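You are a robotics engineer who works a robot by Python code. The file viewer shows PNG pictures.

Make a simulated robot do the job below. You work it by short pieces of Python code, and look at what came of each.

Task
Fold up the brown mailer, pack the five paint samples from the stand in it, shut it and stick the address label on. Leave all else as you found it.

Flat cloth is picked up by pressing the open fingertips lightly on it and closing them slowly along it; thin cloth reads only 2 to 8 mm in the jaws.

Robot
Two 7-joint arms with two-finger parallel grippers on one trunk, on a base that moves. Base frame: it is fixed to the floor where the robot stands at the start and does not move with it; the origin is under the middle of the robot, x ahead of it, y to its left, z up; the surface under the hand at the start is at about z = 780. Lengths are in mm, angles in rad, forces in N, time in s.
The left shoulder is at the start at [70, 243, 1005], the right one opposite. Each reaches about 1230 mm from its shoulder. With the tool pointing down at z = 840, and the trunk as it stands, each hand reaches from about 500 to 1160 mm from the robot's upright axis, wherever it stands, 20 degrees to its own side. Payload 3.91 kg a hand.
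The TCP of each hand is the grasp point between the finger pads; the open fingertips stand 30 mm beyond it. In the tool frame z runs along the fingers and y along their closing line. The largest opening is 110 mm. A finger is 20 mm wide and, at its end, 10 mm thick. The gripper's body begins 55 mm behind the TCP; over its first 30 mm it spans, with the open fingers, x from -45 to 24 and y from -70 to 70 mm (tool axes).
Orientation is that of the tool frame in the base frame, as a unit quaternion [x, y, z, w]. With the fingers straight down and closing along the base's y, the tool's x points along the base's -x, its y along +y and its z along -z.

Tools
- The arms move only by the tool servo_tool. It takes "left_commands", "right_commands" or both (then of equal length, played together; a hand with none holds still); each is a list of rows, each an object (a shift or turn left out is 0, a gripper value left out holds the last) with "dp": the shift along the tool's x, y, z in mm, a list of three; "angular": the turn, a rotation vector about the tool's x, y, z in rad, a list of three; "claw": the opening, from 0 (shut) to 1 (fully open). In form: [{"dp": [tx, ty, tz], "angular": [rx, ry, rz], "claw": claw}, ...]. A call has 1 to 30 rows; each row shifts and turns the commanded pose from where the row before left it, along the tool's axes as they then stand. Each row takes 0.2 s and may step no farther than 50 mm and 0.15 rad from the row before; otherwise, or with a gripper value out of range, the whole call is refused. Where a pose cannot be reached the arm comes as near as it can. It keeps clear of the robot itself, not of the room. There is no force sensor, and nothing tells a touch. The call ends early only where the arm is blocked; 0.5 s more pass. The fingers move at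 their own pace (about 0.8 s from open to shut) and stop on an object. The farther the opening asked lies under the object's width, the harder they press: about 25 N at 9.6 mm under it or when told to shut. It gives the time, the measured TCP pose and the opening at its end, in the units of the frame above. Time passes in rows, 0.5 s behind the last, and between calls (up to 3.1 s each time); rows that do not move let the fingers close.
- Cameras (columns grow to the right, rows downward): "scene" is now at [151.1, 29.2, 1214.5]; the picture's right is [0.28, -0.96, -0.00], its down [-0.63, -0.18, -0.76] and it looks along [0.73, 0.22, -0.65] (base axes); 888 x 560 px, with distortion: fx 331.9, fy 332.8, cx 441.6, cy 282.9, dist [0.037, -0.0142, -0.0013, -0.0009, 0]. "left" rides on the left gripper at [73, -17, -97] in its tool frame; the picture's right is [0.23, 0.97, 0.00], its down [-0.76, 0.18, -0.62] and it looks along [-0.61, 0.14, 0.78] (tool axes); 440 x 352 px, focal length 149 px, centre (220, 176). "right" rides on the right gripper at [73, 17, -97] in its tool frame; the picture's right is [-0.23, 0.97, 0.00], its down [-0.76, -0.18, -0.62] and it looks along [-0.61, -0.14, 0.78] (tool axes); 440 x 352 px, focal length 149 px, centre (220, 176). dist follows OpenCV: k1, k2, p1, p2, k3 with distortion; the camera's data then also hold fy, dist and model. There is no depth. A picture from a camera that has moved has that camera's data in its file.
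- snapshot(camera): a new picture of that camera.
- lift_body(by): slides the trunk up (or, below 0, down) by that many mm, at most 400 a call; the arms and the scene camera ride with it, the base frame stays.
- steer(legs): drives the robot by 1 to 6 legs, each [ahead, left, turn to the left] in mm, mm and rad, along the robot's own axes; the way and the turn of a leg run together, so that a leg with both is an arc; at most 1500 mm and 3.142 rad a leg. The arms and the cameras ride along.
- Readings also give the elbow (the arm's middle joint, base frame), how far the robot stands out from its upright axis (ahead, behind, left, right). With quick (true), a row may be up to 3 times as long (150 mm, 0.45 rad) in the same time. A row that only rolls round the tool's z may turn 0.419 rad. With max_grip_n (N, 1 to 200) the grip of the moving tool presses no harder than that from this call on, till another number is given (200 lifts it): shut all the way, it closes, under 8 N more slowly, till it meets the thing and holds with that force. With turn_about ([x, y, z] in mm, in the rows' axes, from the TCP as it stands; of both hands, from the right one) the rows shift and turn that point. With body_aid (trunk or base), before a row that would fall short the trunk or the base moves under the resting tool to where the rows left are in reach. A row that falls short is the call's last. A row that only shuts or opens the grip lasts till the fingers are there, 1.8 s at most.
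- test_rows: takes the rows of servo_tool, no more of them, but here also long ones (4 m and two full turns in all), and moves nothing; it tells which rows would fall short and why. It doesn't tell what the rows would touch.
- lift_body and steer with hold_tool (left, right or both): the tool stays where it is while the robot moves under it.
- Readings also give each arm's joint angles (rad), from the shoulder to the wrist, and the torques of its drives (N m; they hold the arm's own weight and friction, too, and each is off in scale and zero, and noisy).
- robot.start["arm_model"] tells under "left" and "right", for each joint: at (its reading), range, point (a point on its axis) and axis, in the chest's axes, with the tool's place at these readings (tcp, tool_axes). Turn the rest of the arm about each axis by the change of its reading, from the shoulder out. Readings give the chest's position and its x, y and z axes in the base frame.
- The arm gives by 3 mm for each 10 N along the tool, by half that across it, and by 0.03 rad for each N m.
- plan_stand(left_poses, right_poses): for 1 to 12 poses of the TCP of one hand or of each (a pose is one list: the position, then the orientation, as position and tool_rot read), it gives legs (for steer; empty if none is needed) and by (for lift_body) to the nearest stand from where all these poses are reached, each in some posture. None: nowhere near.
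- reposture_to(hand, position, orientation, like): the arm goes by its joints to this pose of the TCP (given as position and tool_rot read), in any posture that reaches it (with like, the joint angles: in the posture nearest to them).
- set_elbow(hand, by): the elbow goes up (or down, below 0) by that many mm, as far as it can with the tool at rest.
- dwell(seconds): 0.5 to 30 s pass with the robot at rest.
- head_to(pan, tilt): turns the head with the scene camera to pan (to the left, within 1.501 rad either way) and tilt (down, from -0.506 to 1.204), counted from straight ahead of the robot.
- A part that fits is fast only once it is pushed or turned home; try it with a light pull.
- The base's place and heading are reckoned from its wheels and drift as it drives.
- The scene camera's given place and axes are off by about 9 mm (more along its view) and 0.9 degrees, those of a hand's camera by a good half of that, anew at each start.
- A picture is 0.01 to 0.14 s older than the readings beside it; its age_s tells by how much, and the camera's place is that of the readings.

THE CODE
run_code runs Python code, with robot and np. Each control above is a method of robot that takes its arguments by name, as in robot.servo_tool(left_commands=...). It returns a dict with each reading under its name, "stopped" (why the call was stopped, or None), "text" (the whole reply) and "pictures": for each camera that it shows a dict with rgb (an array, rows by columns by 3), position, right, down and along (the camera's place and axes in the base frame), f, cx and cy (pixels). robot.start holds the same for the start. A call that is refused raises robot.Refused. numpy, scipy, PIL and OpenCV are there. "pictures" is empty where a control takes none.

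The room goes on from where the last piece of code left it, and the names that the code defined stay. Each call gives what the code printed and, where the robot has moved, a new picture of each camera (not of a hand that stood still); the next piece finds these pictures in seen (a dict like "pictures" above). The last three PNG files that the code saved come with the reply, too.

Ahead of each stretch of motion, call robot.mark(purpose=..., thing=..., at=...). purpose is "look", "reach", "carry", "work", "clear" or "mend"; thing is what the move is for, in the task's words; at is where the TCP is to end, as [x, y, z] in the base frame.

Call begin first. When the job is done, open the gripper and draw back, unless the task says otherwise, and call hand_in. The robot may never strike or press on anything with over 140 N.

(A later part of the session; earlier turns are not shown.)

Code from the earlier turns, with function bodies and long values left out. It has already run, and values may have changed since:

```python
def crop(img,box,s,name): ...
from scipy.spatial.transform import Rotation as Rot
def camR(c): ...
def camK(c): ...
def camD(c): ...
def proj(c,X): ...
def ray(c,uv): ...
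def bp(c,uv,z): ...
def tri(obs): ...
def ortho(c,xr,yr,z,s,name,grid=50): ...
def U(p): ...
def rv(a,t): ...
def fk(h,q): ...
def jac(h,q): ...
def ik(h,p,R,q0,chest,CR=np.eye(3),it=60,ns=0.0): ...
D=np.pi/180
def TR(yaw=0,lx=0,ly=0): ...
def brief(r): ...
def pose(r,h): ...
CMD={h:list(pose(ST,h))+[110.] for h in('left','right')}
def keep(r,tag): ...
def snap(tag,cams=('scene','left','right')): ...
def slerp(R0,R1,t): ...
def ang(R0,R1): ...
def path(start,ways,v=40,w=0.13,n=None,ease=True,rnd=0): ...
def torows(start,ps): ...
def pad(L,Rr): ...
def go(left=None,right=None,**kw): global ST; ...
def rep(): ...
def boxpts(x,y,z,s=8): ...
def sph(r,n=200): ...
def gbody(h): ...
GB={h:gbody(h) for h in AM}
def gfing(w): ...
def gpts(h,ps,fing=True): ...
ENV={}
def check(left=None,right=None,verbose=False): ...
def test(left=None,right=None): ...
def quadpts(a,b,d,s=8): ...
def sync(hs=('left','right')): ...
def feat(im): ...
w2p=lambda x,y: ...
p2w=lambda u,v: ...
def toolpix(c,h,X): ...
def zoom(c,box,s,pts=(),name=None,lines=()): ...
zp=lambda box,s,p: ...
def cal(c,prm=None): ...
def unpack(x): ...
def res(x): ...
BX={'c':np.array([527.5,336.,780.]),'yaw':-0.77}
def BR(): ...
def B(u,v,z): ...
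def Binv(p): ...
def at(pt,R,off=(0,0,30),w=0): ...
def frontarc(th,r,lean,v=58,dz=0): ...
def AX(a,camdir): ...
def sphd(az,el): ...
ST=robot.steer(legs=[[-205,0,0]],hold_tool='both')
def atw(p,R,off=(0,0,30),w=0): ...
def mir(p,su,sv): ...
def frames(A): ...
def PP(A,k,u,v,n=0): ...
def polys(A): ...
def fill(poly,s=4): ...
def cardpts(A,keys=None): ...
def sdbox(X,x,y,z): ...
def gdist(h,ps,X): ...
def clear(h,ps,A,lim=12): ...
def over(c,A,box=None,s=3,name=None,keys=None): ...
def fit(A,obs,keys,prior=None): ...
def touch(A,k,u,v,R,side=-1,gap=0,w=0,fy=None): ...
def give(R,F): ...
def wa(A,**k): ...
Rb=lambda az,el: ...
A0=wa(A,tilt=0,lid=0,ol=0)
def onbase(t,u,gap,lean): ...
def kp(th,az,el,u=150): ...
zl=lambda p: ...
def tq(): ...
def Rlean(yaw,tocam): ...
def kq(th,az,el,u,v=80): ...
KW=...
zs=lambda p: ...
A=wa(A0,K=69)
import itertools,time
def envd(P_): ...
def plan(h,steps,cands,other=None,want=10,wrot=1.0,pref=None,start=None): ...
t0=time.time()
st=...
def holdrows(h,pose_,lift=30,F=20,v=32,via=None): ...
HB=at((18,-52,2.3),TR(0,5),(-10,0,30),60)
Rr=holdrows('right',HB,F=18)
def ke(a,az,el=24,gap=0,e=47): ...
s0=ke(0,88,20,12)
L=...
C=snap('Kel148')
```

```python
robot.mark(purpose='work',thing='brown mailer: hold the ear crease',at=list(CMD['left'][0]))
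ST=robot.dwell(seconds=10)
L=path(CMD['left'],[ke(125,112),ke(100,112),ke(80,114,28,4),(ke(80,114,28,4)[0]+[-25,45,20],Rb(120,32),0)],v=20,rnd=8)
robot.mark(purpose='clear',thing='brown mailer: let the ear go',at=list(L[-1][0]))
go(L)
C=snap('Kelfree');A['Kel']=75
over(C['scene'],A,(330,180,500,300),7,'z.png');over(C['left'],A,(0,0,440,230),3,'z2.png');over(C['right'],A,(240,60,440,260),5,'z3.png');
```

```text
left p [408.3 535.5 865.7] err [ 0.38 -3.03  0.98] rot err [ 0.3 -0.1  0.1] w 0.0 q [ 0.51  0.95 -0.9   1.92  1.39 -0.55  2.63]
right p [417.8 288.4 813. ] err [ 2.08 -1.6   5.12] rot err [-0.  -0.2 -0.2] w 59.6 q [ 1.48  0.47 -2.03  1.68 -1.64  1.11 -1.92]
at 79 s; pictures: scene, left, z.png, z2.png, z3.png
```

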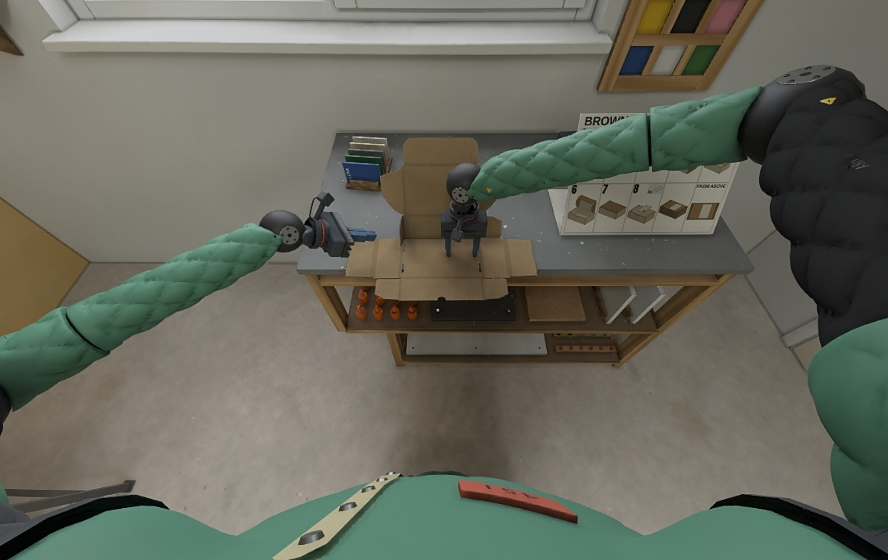

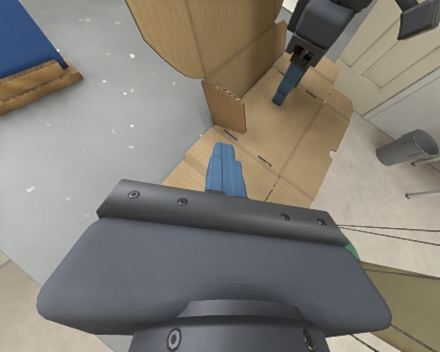

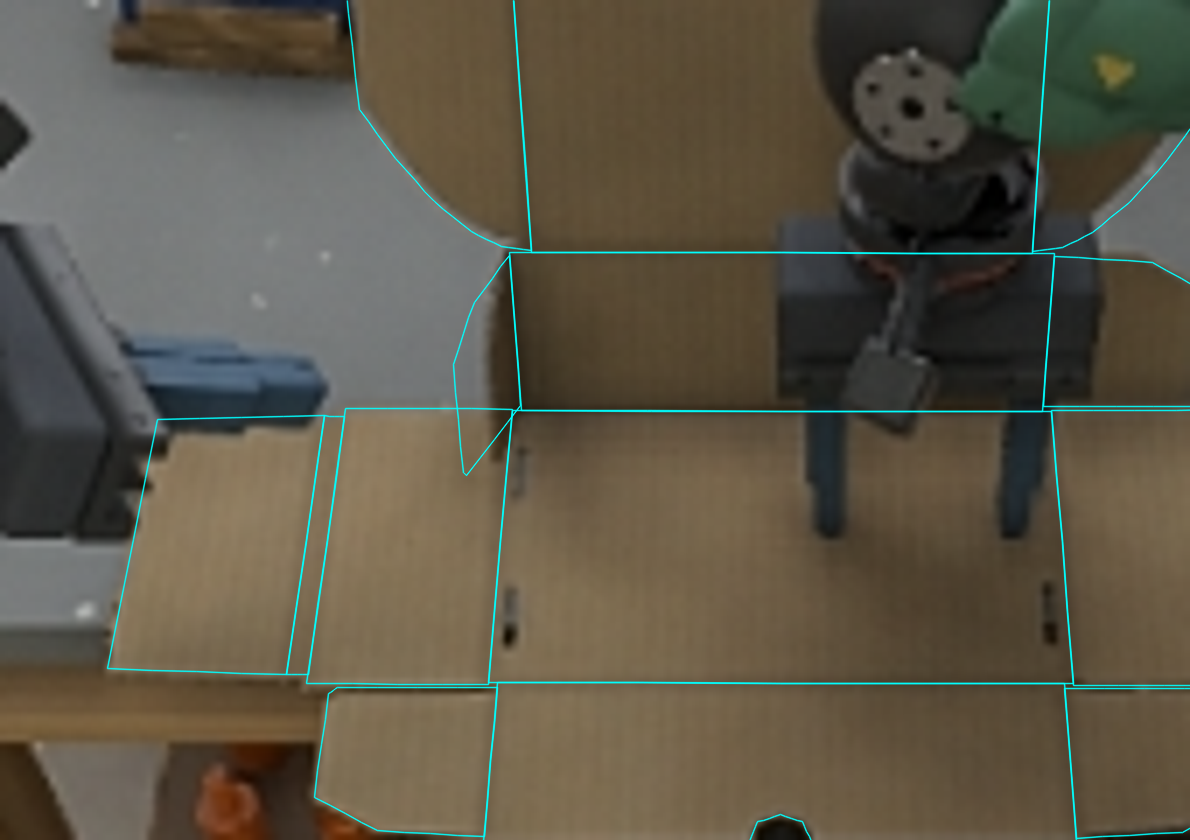

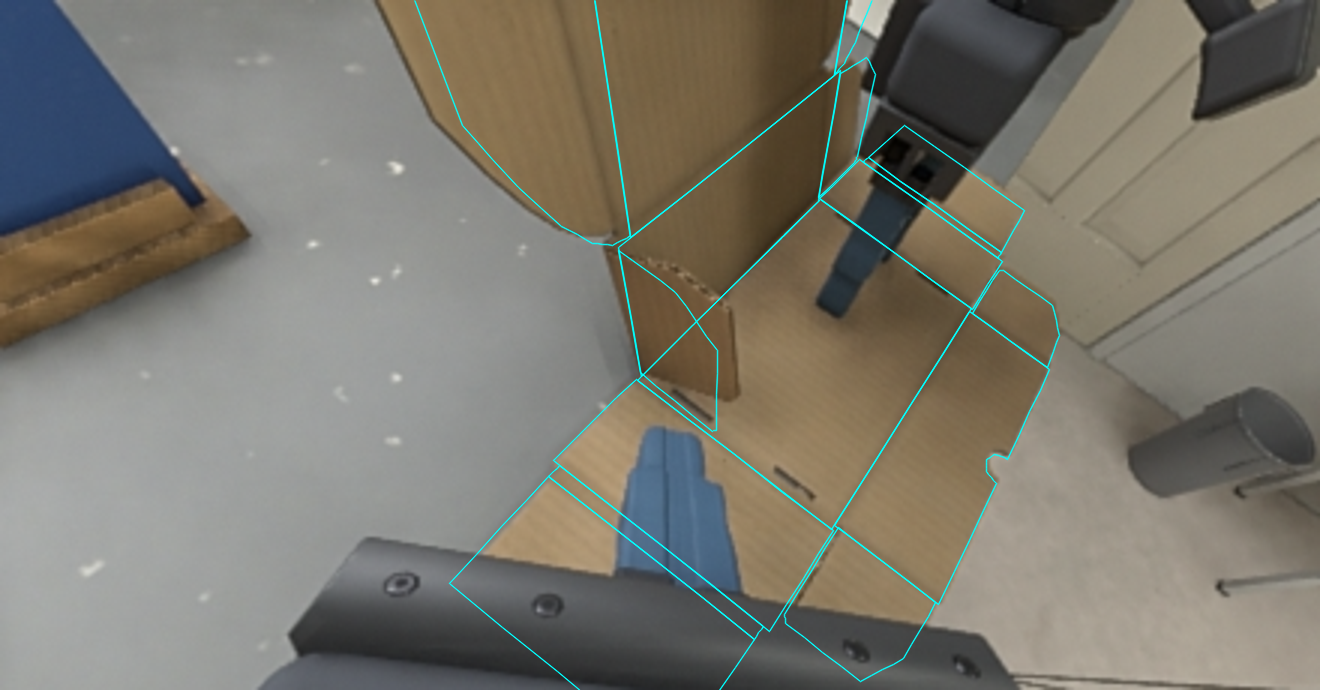

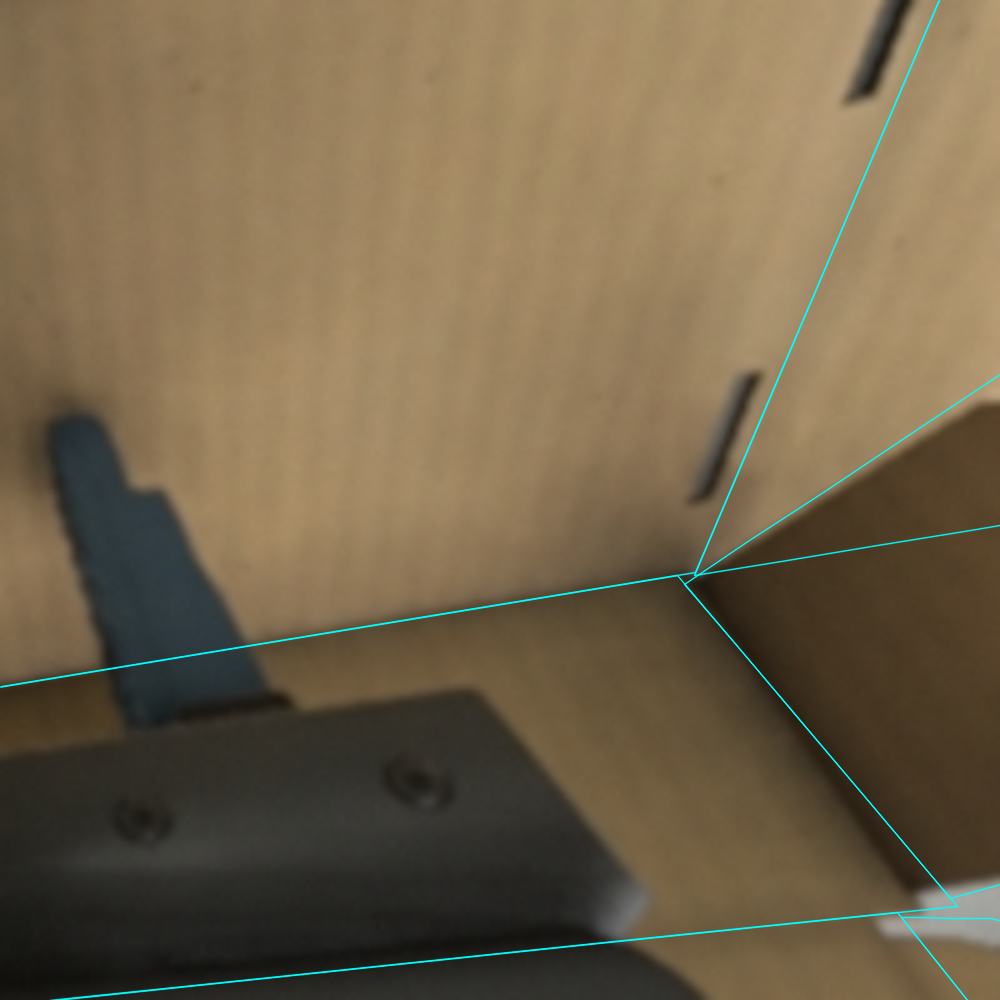

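```python
zl=lambda p:zp((0,0),3,p);z7=lambda p:zp((330,180),7,p)
fit(A,[(C['left'],'Kel',70,166,zl((738,398))),(C['left'],'Kel',117,167,zl((731,308))),(C['left'],'K',134,105,zl((607,250))),(C['left'],'dl',191,156.5,zl((433,120))),(C['scene'],'Kel',70,166,z7((496,462))),(C['left'],'F',-135.3,105,zl((936,603)))],['K','Kel','lid'])
over(C['scene'],A,(340,120,540,310),5,'z.png');
```

```text
{'K': 63.1, 'Kel': 90.9, 'lid': 0.3} res [-0.6  0.8  0.3 -0.  -0.7 -1.4  0.   0.8  1.5 -0.1  0.7  0.4]
at 79 s; pictures: z.png
```

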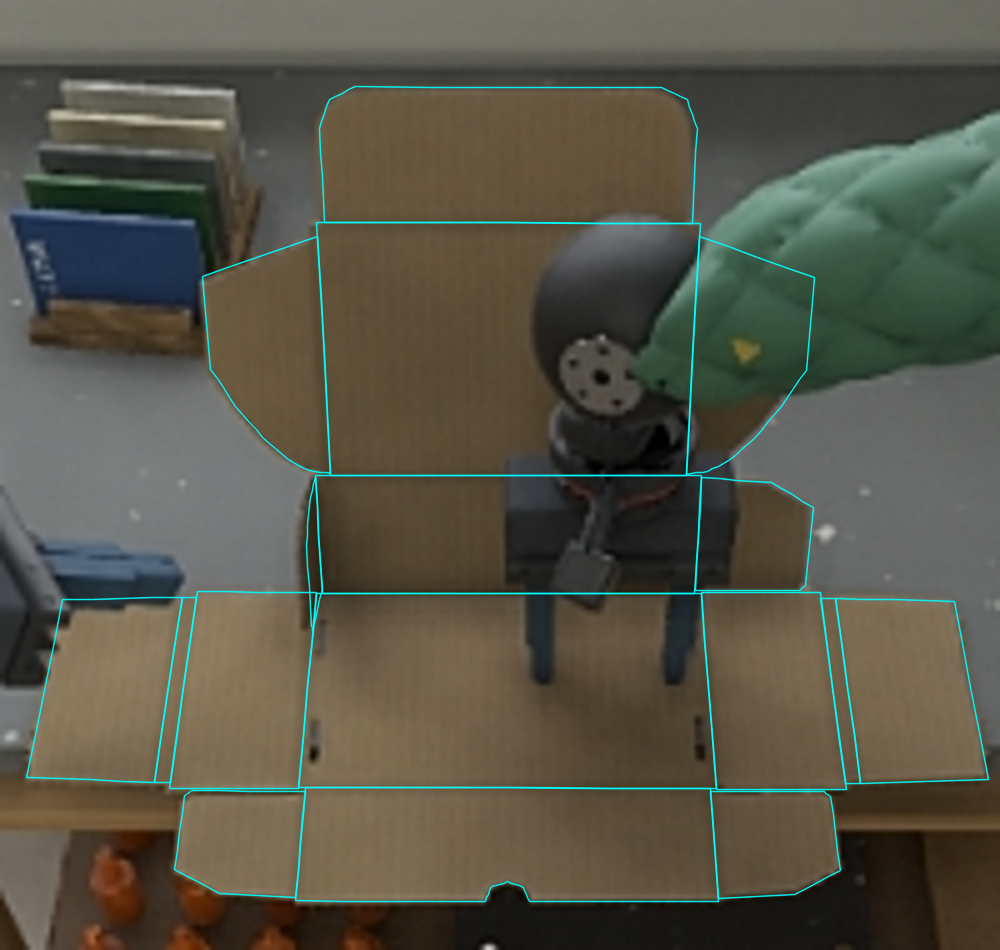

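```python
A['lid']=0
def fp(th,R,v=82,u=-119): return touch(wa(A,F=th),'F',u,v,R)
st=[(wa(A,F=a),(lambda R,a=a:fp(a,R)),['F','Fel']) for a in(50,75,100,120,140)]
W=plan('left',st,list(itertools.product((130,145,160,175),(30,40,50),(-90,-60,-30,0,30))),CMD['right'],want=14)
print(clear('left',W[-1],wa(A,F=140),25))
```

```text
(130, 30, 0) 0.0 {'f:F': 1.2, 'f:Fel': 1.9}
(130, 30, 0) 0.0 {'f:F': 1.8, 'f:Fel': 9.6}
(130, 30, 0) 0.0 {'f:F': 1.3}
(130, 30, 0) 0.0 {'f:F': 0.8, 'f:Fel': 9.7}
(130, 30, 0) 0.0 {'f:F': 1.4, 'f:Fel': 9.8}
{'f:F': 1.4, 'f:Fel': 9.8}
at 79 s; pictures: none, as the robot has not moved
```

```python
R1=Rb(142,36)
def tipat(pt,R,w=0): return at(pt,R,(0,0,30),w)
app=[tipat((-95,215,55),Rb(130,34)),tipat((-165,165,25),Rb(138,36)),tipat((-165,95,-22),R1)]
L1=path(CMD['left'],app,v=32,rnd=22)
print([clear('left',p,A,14) for p in L1])
ws=[tipat((-140,74,-27),R1),tipat((-124,70,-22),R1),tipat((-122,70,-5),R1),tipat((-121,70,12),R1),fp(45,R1,70),fp(62,Rb(140,36),72),fp(80,Rb(138,36),74),fp(98,Rb(136,37),76),fp(115,Rb(134,38),78),fp(130,Rb(132,40),80),fp(140,Rb(130,42),80)]
L2=path(L1[-1],ws,v=13)
for p in L2:
    th=next(t for t in range(0,160,2) if min(gdist('left',p,cardpts(wa(A,F=t),['F'])['F'])[0].min(),9)>0.5 and (t>20 or True) and (Binv(p[0]+p[1][:,2]*30)[2]<(-66.7-Binv(p[0]+p[1][:,2]*30)[0])*np.tan(min(t,89)*D) or t>=90))
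    print(th,clear('left',p,wa(A,F=th),6),end=' | ')
check(L1+L2)
```

```text
[{}, {}, {}, {}, {}, {}, {}, {}, {}, {}, {}, {}]
0 {} | 0 {} | 0 {} | 0 {'f:F': 3.6} | 8 {'f:F': 1.1} | 18 {'f:F': 1.2} | 28 {'f:F': 2.7} | 36 {'f:F': 1.9} | 44 {'f:F': 1.7} | 56 {'f:F': 0.7} | 68 {'f:F': 1.7} | 80 {'f:F': 1.8} | 92 {'f:F': 1.6} | 102 {'f:F': 1.0} | 112 {'f:F': 0.6} | 126 {'f:F': 1.5} | 136 {'f:F': 1.3} | 140 {'f:F': 1.4} | 30 rows {'left ikerr': (-0.0, 29), 'left margin': (0.26, 7), 'left zmin': (708.76, 26), 'left body zmin': (767.82, 14), 'left sheet': (419.51, 29), 'left stand': (231.5, 0), 'left disp': (583.7, 29), 'left wall': (493.11, 0), 'hands': (67.47, 29)}
{'left': array([ 0.02, -0.01, -0.06,  2.04,  0.57, -1.43,  2.44]), 'right': array([ 1.27,  0.52, -1.75,  1.65, -1.79,  1.3 , -1.96])}
at 79 s; pictures: none, as the robot has not moved
```

```python
robot.mark(purpose='reach',thing='brown mailer: finger under the front wall',at=list(L1[-1][0]))
go(L1[:-1]+L2[:2]) if False else None
robot.mark(purpose='work',thing='brown mailer: fold the front wall up',at=list(L2[-1][0]))
go(L1+L2)
C=snap('F140');A['F']=140
over(C['scene'],A,(330,180,560,320),6,'z.png');over(C['right'],A,(0,0,440,230),3,'z2.png');
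```

```text
left p [360.  433.9 842.9] err [ 1.04 -5.18  1.5 ] rot err [-0.4  0.2 -0.2] w 0.0 q [ 0.04  0.15 -0.18  2.06  0.64 -1.34  2.59]
right p [418.8 287.  813.3] err [ 3.08 -3.    5.42] rot err [-0.  -0.5 -0.6] w 59.6 q [ 1.48  0.47 -2.03  1.68 -1.64  1.11 -1.91]
at 85 s; pictures: scene, left, z.png, z2.png
```

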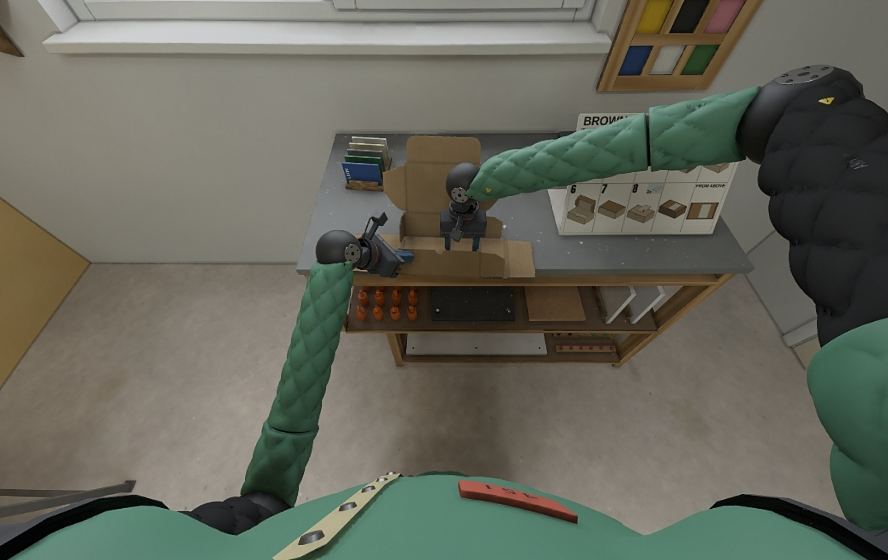

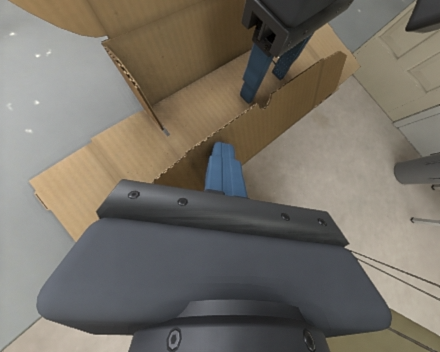

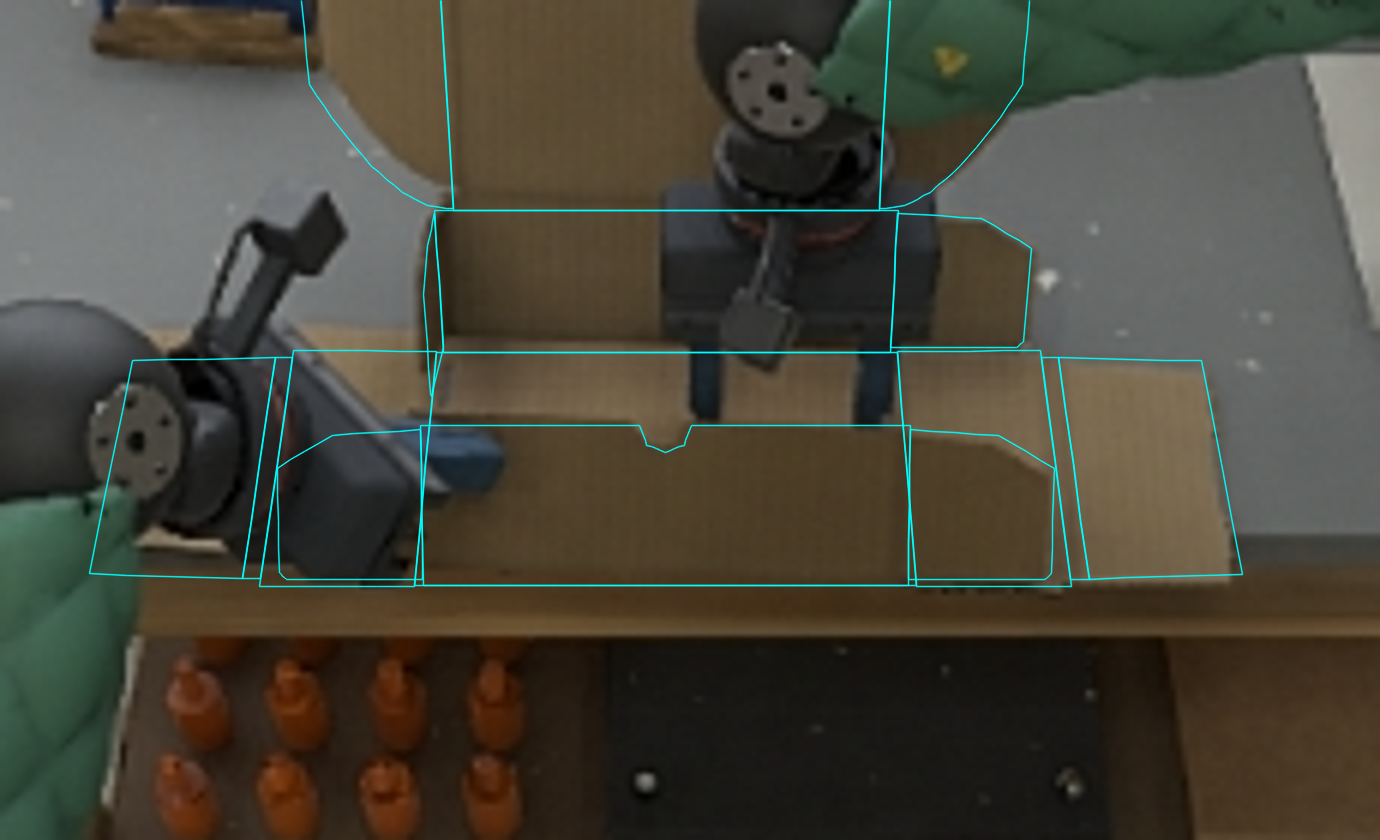

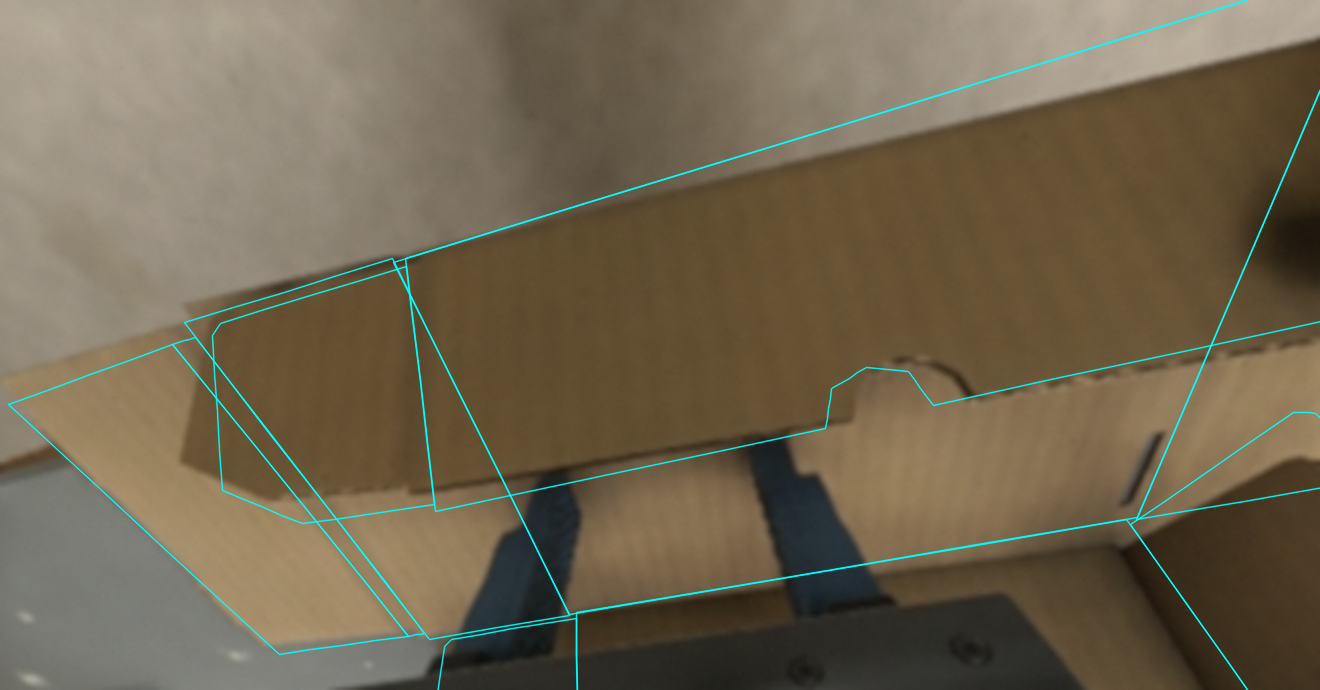

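```python
z6=lambda p:zp((330,180),6,p)
zoom(C['left'],(0,0,440,260),3,name='z3.png')
fit(A,[(C['right'],'F',-135.3,-11,zl((853,420))),(C['right'],'F',-135.3,11,zl((972,397))),(C['right'],'F',-135.3,-105,zl((410,492))),(C['right'],'or',-67.5,-175.5,zl((184,304))),(C['right'],'base',66.7,106,zl((1122,546))),(C['scene'],'ir',-61,-250,z6((1232,581))),(C['scene'],'ir',61,-250,z6((1198,368))),(C['scene'],'il',61,250,z6((150,329))),(C['left'],'il',61,250,np.array((29,181)))],['x','y','yaw','F'])
over(C['left'],A,(0,0,440,260),3,'z2.png');
```

```text
{'x': 410.1, 'y': 343.6, 'yaw': -2.9, 'F': 129.6} res [-0.1 -0.1  0.4  0.8 -0.6  0.9  1.1 -0.6 -2.5 -1.5  0.2  1.3  1.3  0.9 -1.5  0.6 -0.3  0.7]
at 85 s; pictures: z3.png, z2.png
```

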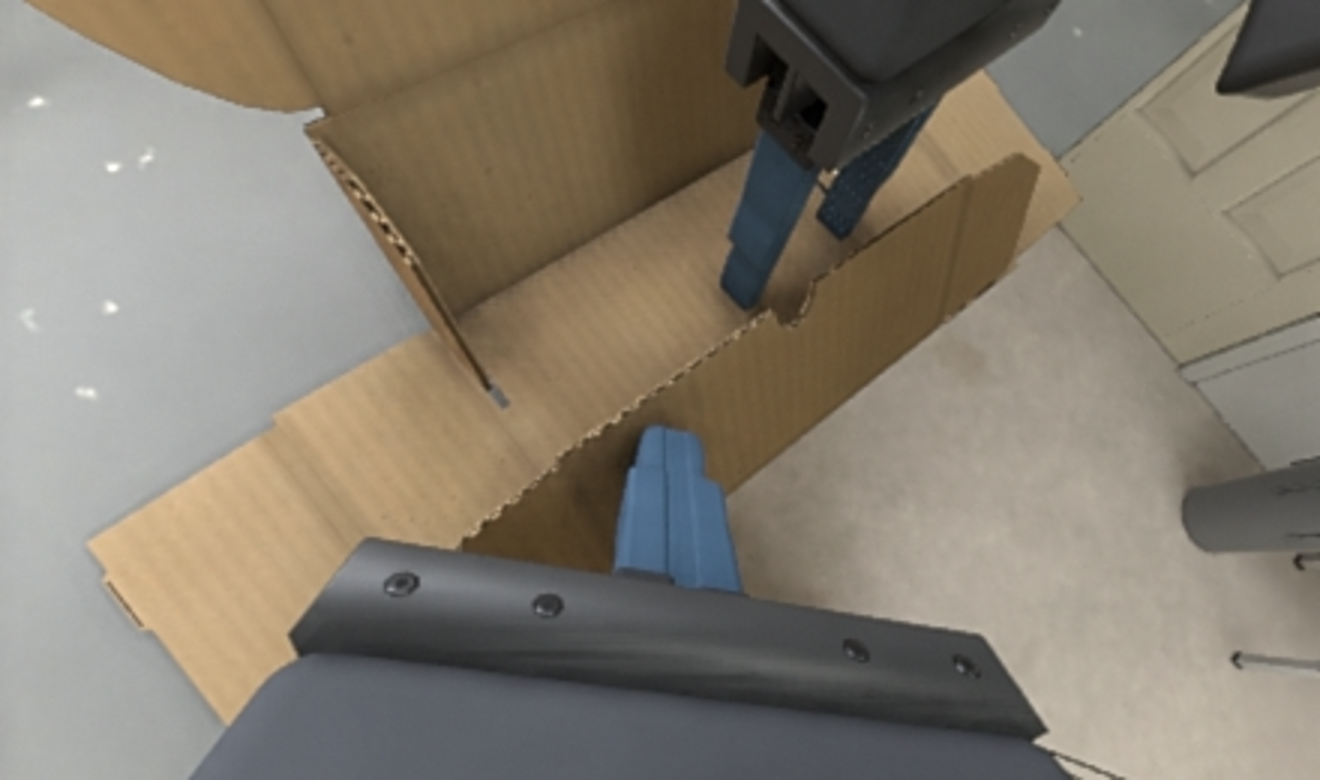

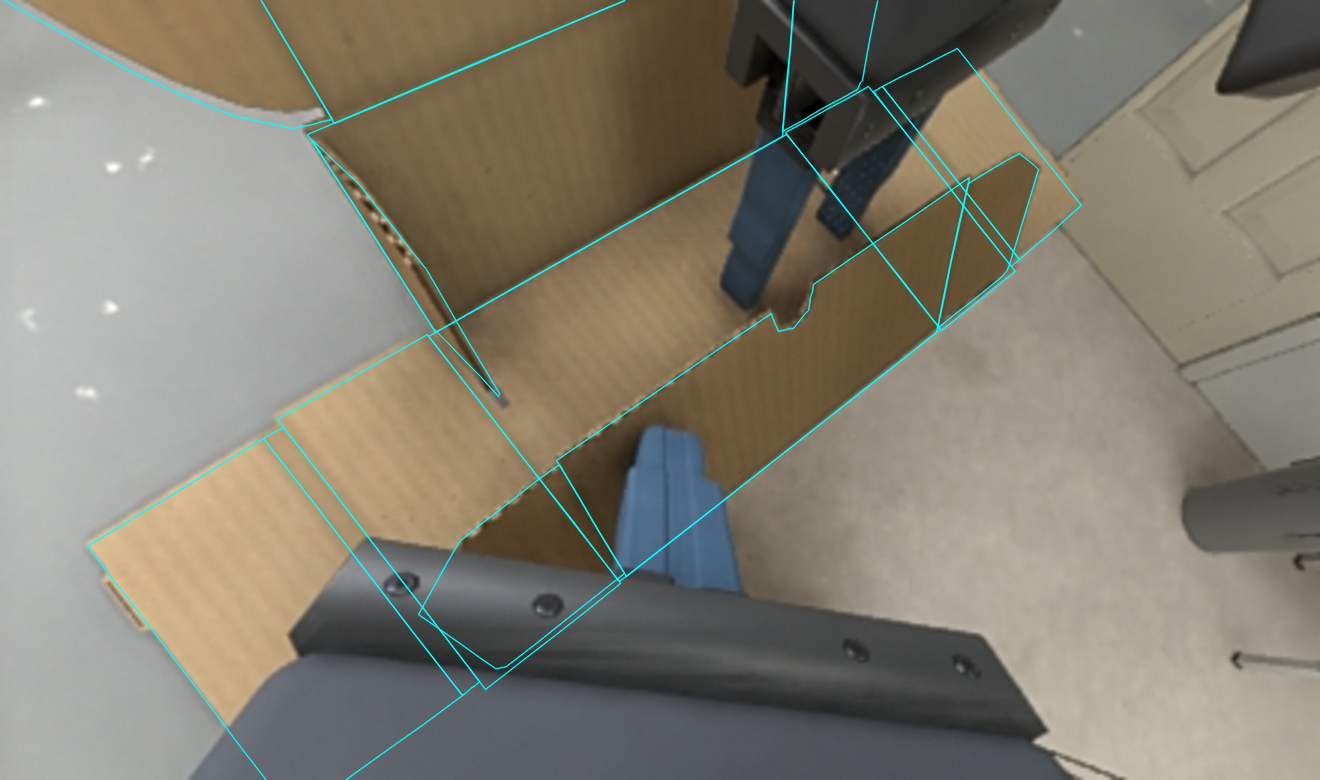

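```python
c0=CMD['left'];pm,Rm=pose(ST,'left')
for dz in(8,10,12,14):
    print(dz,[ (t,clear('left',[pm+[1,0,-dz],Rm,0],wa(A,F=t),3).get('f:F')) for t in(137,139,141,143)])
L=[[c0[0]+[1*t,0,-12*t],c0[1],0] for t in(.3,.65,1)]
robot.mark(purpose='work',thing='brown mailer: crease the front wall and hold it',at=list(L[-1][0]))
go(L);ST=robot.dwell(seconds=10);rep()
C=snap('F141');A['F']=141
over(C['right'],A,(0,0,440,230),3,'z2.png');
```

```text
8 [(137, -0.5), (139, -0.0), (141, 0.9), (143, 2.3)]
10 [(137, -1.3), (139, -0.0), (141, 0.6), (143, 1.3)]
12 [(137, -2.3), (139, -1.1), (141, 0.1), (143, 0.9)]
14 [(137, -3.5), (139, -2.4), (141, -1.3), (143, -0.6)]
left p [361.5 436.8 836.1] err [ 1.54 -2.28  6.7 ] rot err [-0.2 -0.5  0. ] w 0.0 q [ 0.03  0.16 -0.19  2.04  0.64 -1.31  2.58]
right p [418.8 287.  813.3] err [ 3.08 -3.    5.42] rot err [-0.  -0.5 -0.6] w 59.6 q [ 1.48  0.47 -2.03  1.67 -1.64  1.11 -1.91]
left p [361.3 436.5 834.3] err [ 1.34 -2.58  4.9 ] rot err [-0.3 -0.4 -0.2] w 0.0 q [ 0.03  0.16 -0.19  2.04  0.64 -1.31  2.58]
right p [418.7 287.  813.3] err [ 2.98 -3.    5.42] rot err [-0.  -0.5 -0.6] w 59.6 q [ 1.48  0.47 -2.03  1.67 -1.64  1.11 -1.91]
at 96 s; pictures: scene, left, z2.png
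```

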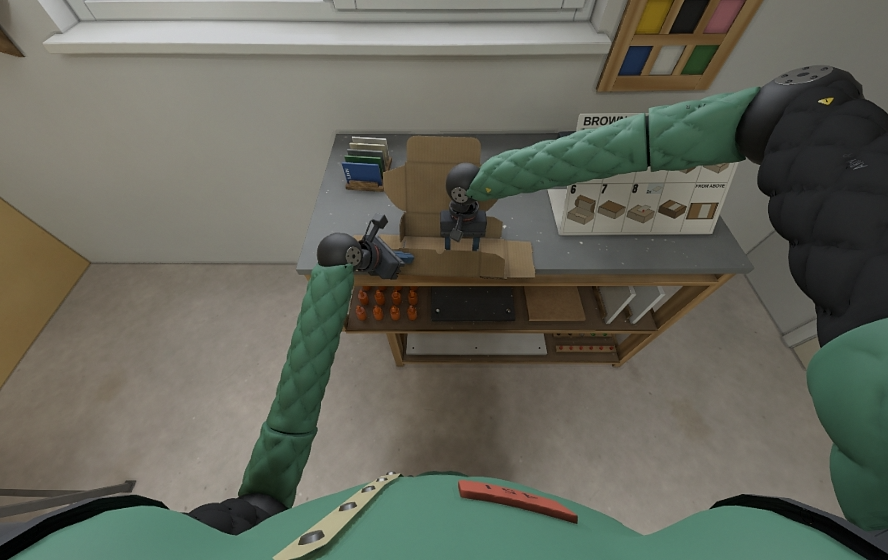

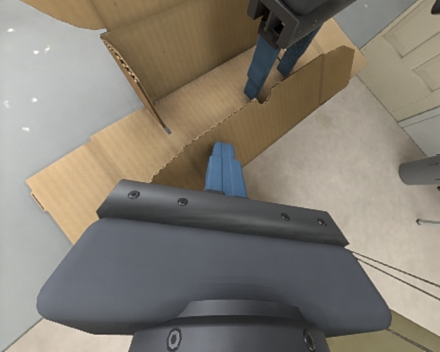

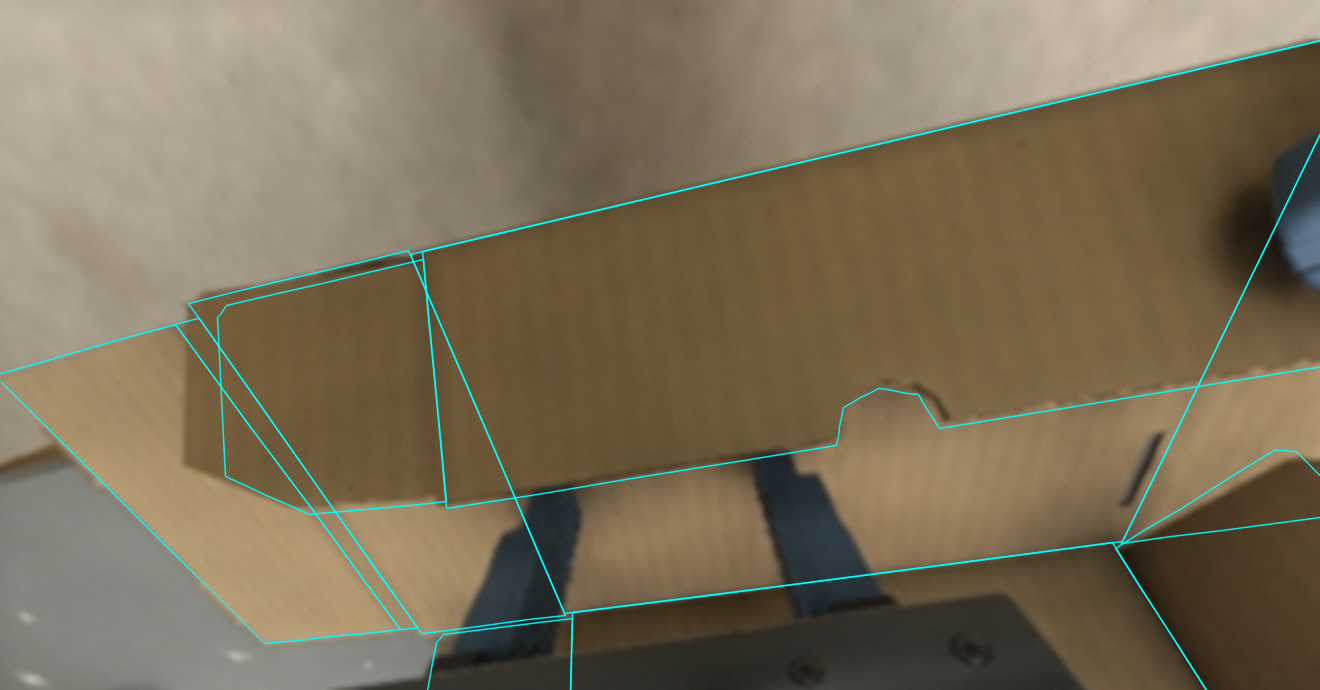

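```python
L=path(CMD['left'],[fp(128,Rb(130,42),82),fp(105,Rb(130,42),90),fp(80,Rb(128,42),110),touch(wa(A,F=66),'Fel',-108,148,Rb(126,42),gap=6)],v=18,rnd=6)
check(L)
robot.mark(purpose='reach',thing='brown mailer: front-left ear',at=list(L[-1][0]))
go(L)
C=snap('Ffree');A['F']=80
over(C['right'],A,(0,0,440,230),3,'z2.png');over(C['left'],A,(0,0,440,260),3,'z3.png');over(C['scene'],A,(330,180,560,320),5,'z.png');
```

```text
9 rows {'left ikerr': (-0.0, 8), 'left margin': (0.38, 5), 'left zmin': (709.16, 3), 'left body zmin': (834.22, 8), 'left sheet': (420.36, 0), 'left stand': (271.29, 0), 'left disp': (584.5, 0), 'left wall': (527.19, 1), 'hands': (69.91, 1)}
{'left': array([-0.08,  0.17, -0.01,  2.11,  0.78, -1.42,  2.4 ]), 'right': array([ 1.32,  0.51, -1.82,  1.65, -1.74,  1.26, -1.95])}
left p [302.3 511.9 830.5] err [-0.38 -2.79 -0.36] rot err [-0.   0.1  0.1] w 0.0 q [-0.08  0.27 -0.08  2.13  0.81 -1.34  2.49]
right p [418.6 287.  813.3] err [ 2.88 -3.    5.42] rot err [-0.  -0.4 -0.6] w 59.6 q [ 1.48  0.47 -2.03  1.67 -1.64  1.11 -1.91]
at 98 s; pictures: scene, left, z2.png, z3.png, z.png
```

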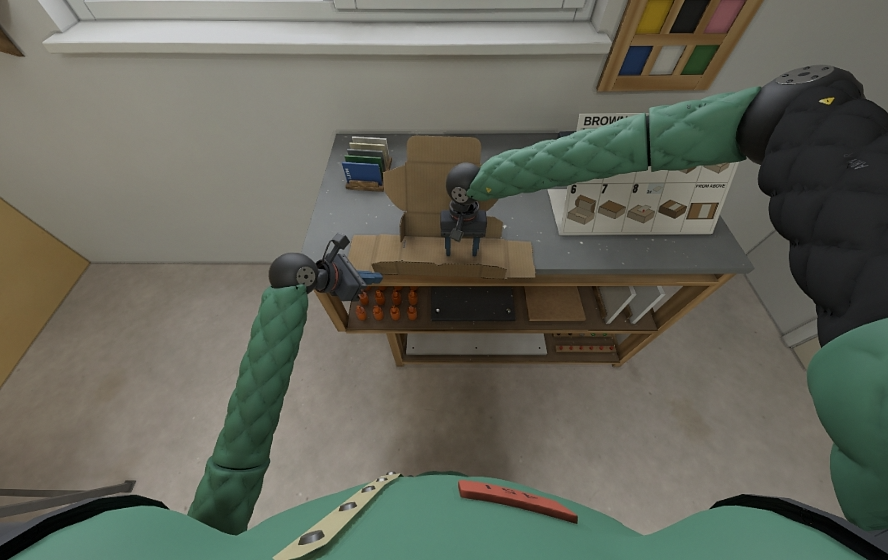

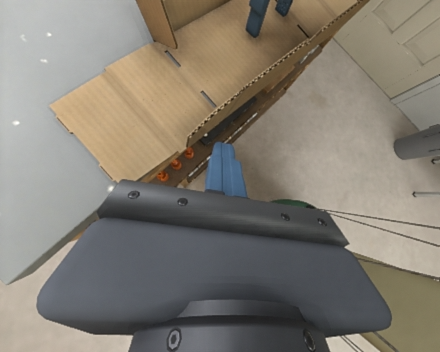

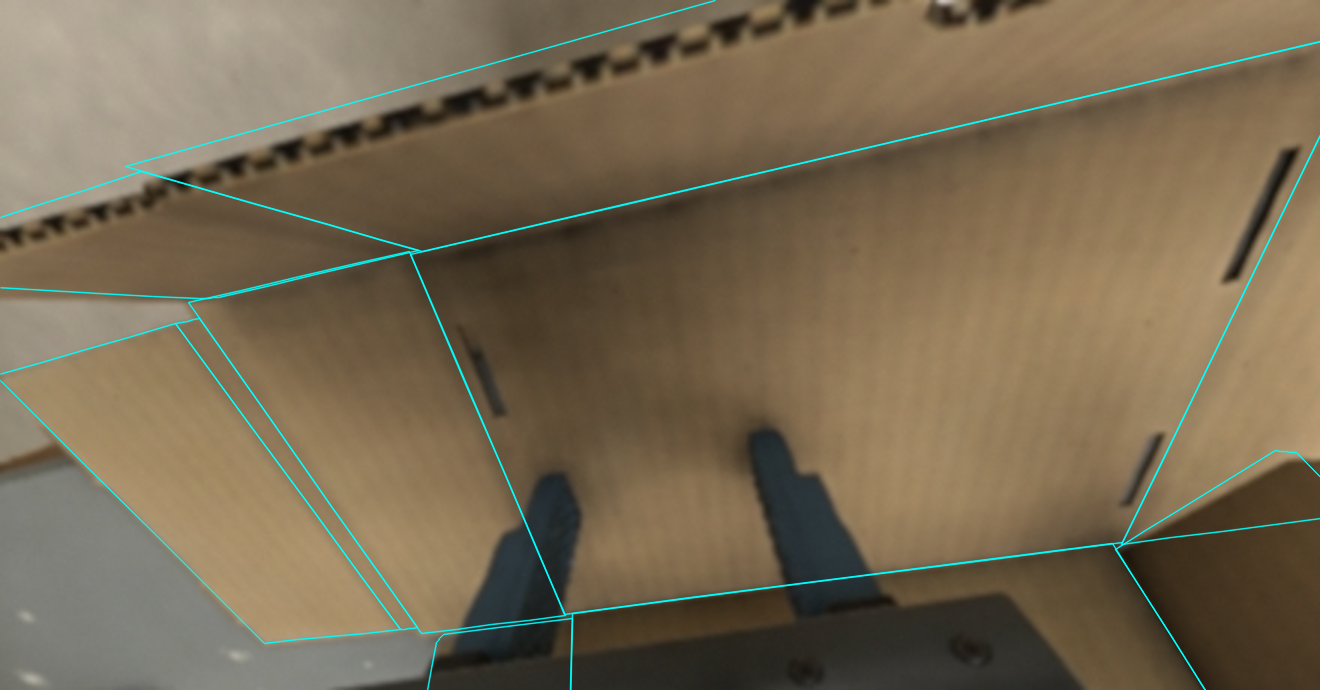

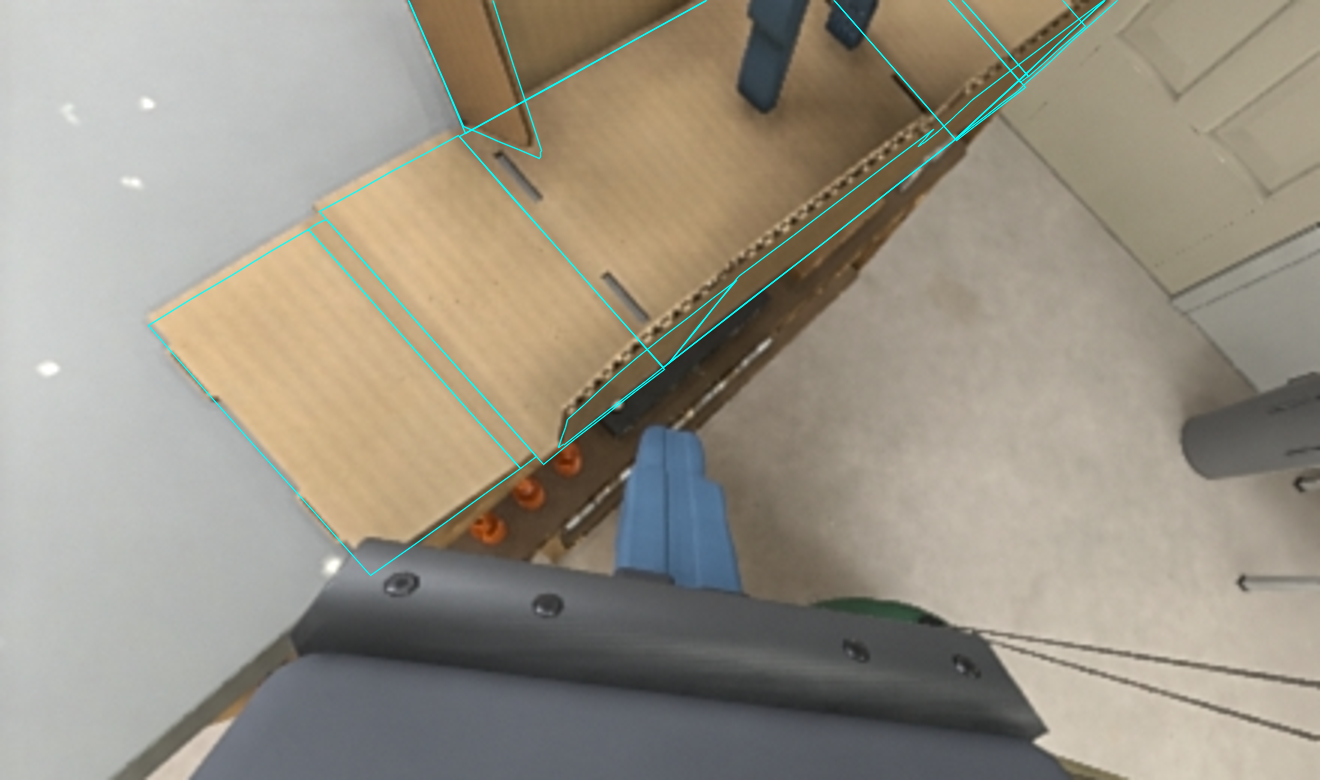

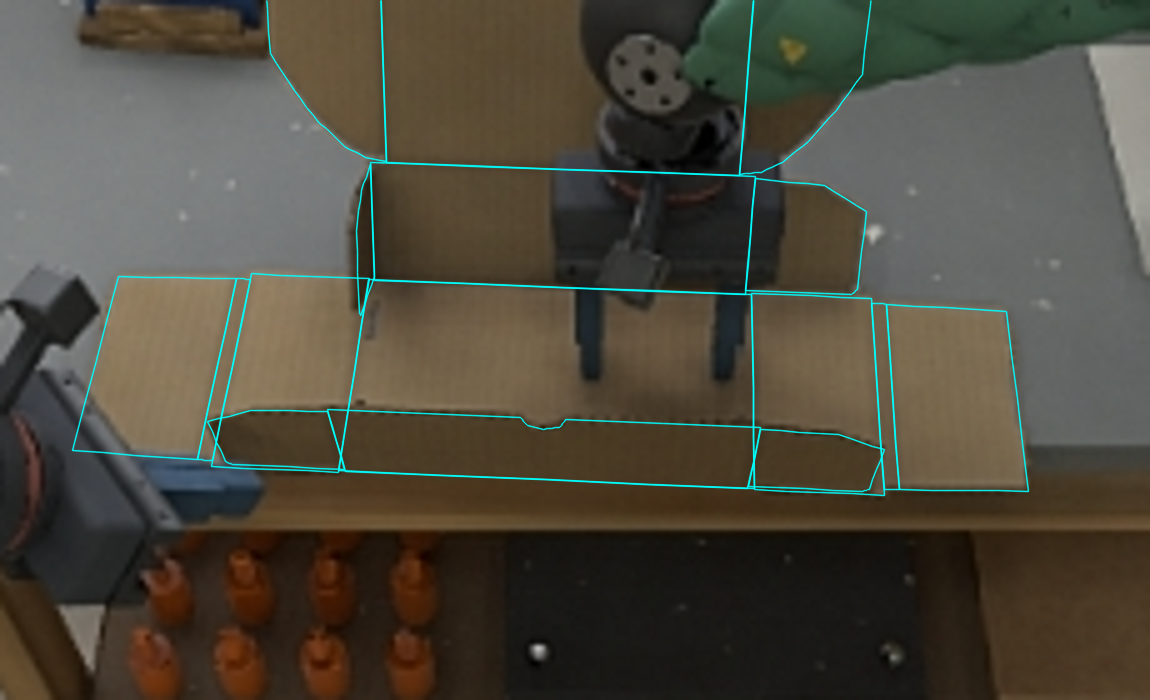

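```python
A['F']=82;A['K']=62;BX['c'][:2]=[411,343.6];BX['yaw']=-3.2
def fe(a,R,gap=0,s=26): return touch(wa(A,Fel=a),'Fel',-66.7-s,105+46,R,gap=gap)
st=[(wa(A,Fel=a),(lambda R,a=a:fe(a,R)),['Fel']) for a in(0,25,50,75,100,120,140)]
W=plan('left',st,list(itertools.product((65,80,95,110,125),(35,45,55,65),(-30,0,30))),CMD['right'],want=14,pref=lambda R:0)
```

```text
(110, 45, 0) 0.0 {'f:Fel': 0.4}
(110, 45, 0) 0.0 {'f:Fel': 1.2}
(110, 45, 0) 0.0 {'f:Fel': 1.5}
(110, 45, 0) 0.0 {'f:Fel': 1.6}
(110, 45, 0) 0.0 {'f:Fel': 1.6}
(110, 45, 0) 0.0 {'f:Fel': 1.6}
(110, 45, 0) 0.0 {'f:Fel': 0.8}
at 98 s; pictures: none, as the robot has not moved
```

```python
ws=[fe(0,Rb(122,42),5)]+[fe(a,Rb(az,el)) for a,az,el in[(5,121,42),(25,118,43),(50,114,44),(75,110,45),(100,105,46),(122,100,47),(141,96,48)]]
L=path(CMD['left'],ws,v=14);L+=[L[-1]]*12
L2=path(L[-1],[fe(118,Rb(96,48)),fe(92,Rb(96,50)),fe(72,Rb(96,52),5),(fe(72,Rb(96,52),5)[0]+[0,22,30],Rb(96,56),0)],v=20,rnd=8)
check(L+L2)
robot.mark(purpose='work',thing='brown mailer: fold the front-left ear in',at=list(L[-1][0]))
go(L+L2)
C=snap('Felfree');A['Fel']=80
over(C['right'],A,(0,0,440,230),3,'z2.png');over(C['left'],A,(0,0,440,260),3,'z3.png');over(C['scene'],A,(330,180,560,320),5,'z.png');
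```

```text
32 rows {'left ikerr': (-0.0, 31), 'left margin': (0.42, 0), 'left zmin': (727.82, 0), 'left body zmin': (829.11, 2), 'left sheet': (418.07, 24), 'left stand': (211.78, 27), 'left disp': (573.42, 12), 'left wall': (467.52, 31), 'hands': (72.0, 12)}
{'left': array([ 0.42,  0.67, -0.56,  1.87,  1.23, -1.41,  2.35]), 'right': array([ 1.27,  0.51, -1.75,  1.64, -1.78,  1.3 , -1.97])}
left p [384.1 516.4 865.9] err [-0.78 -2.99 -0.21] rot err [-0.  -0.2 -0.2] w 0.0 q [ 0.28  0.41 -0.27  1.91  1.03 -1.69  2.23]
right p [418.6 287.  813.3] err [ 2.88 -3.    5.42] rot err [-0.  -0.4 -0.5] w 59.6 q [ 1.48  0.47 -2.03  1.68 -1.64  1.11 -1.91]
at 105 s; pictures: scene, left, z2.png, z3.png, z.png
```

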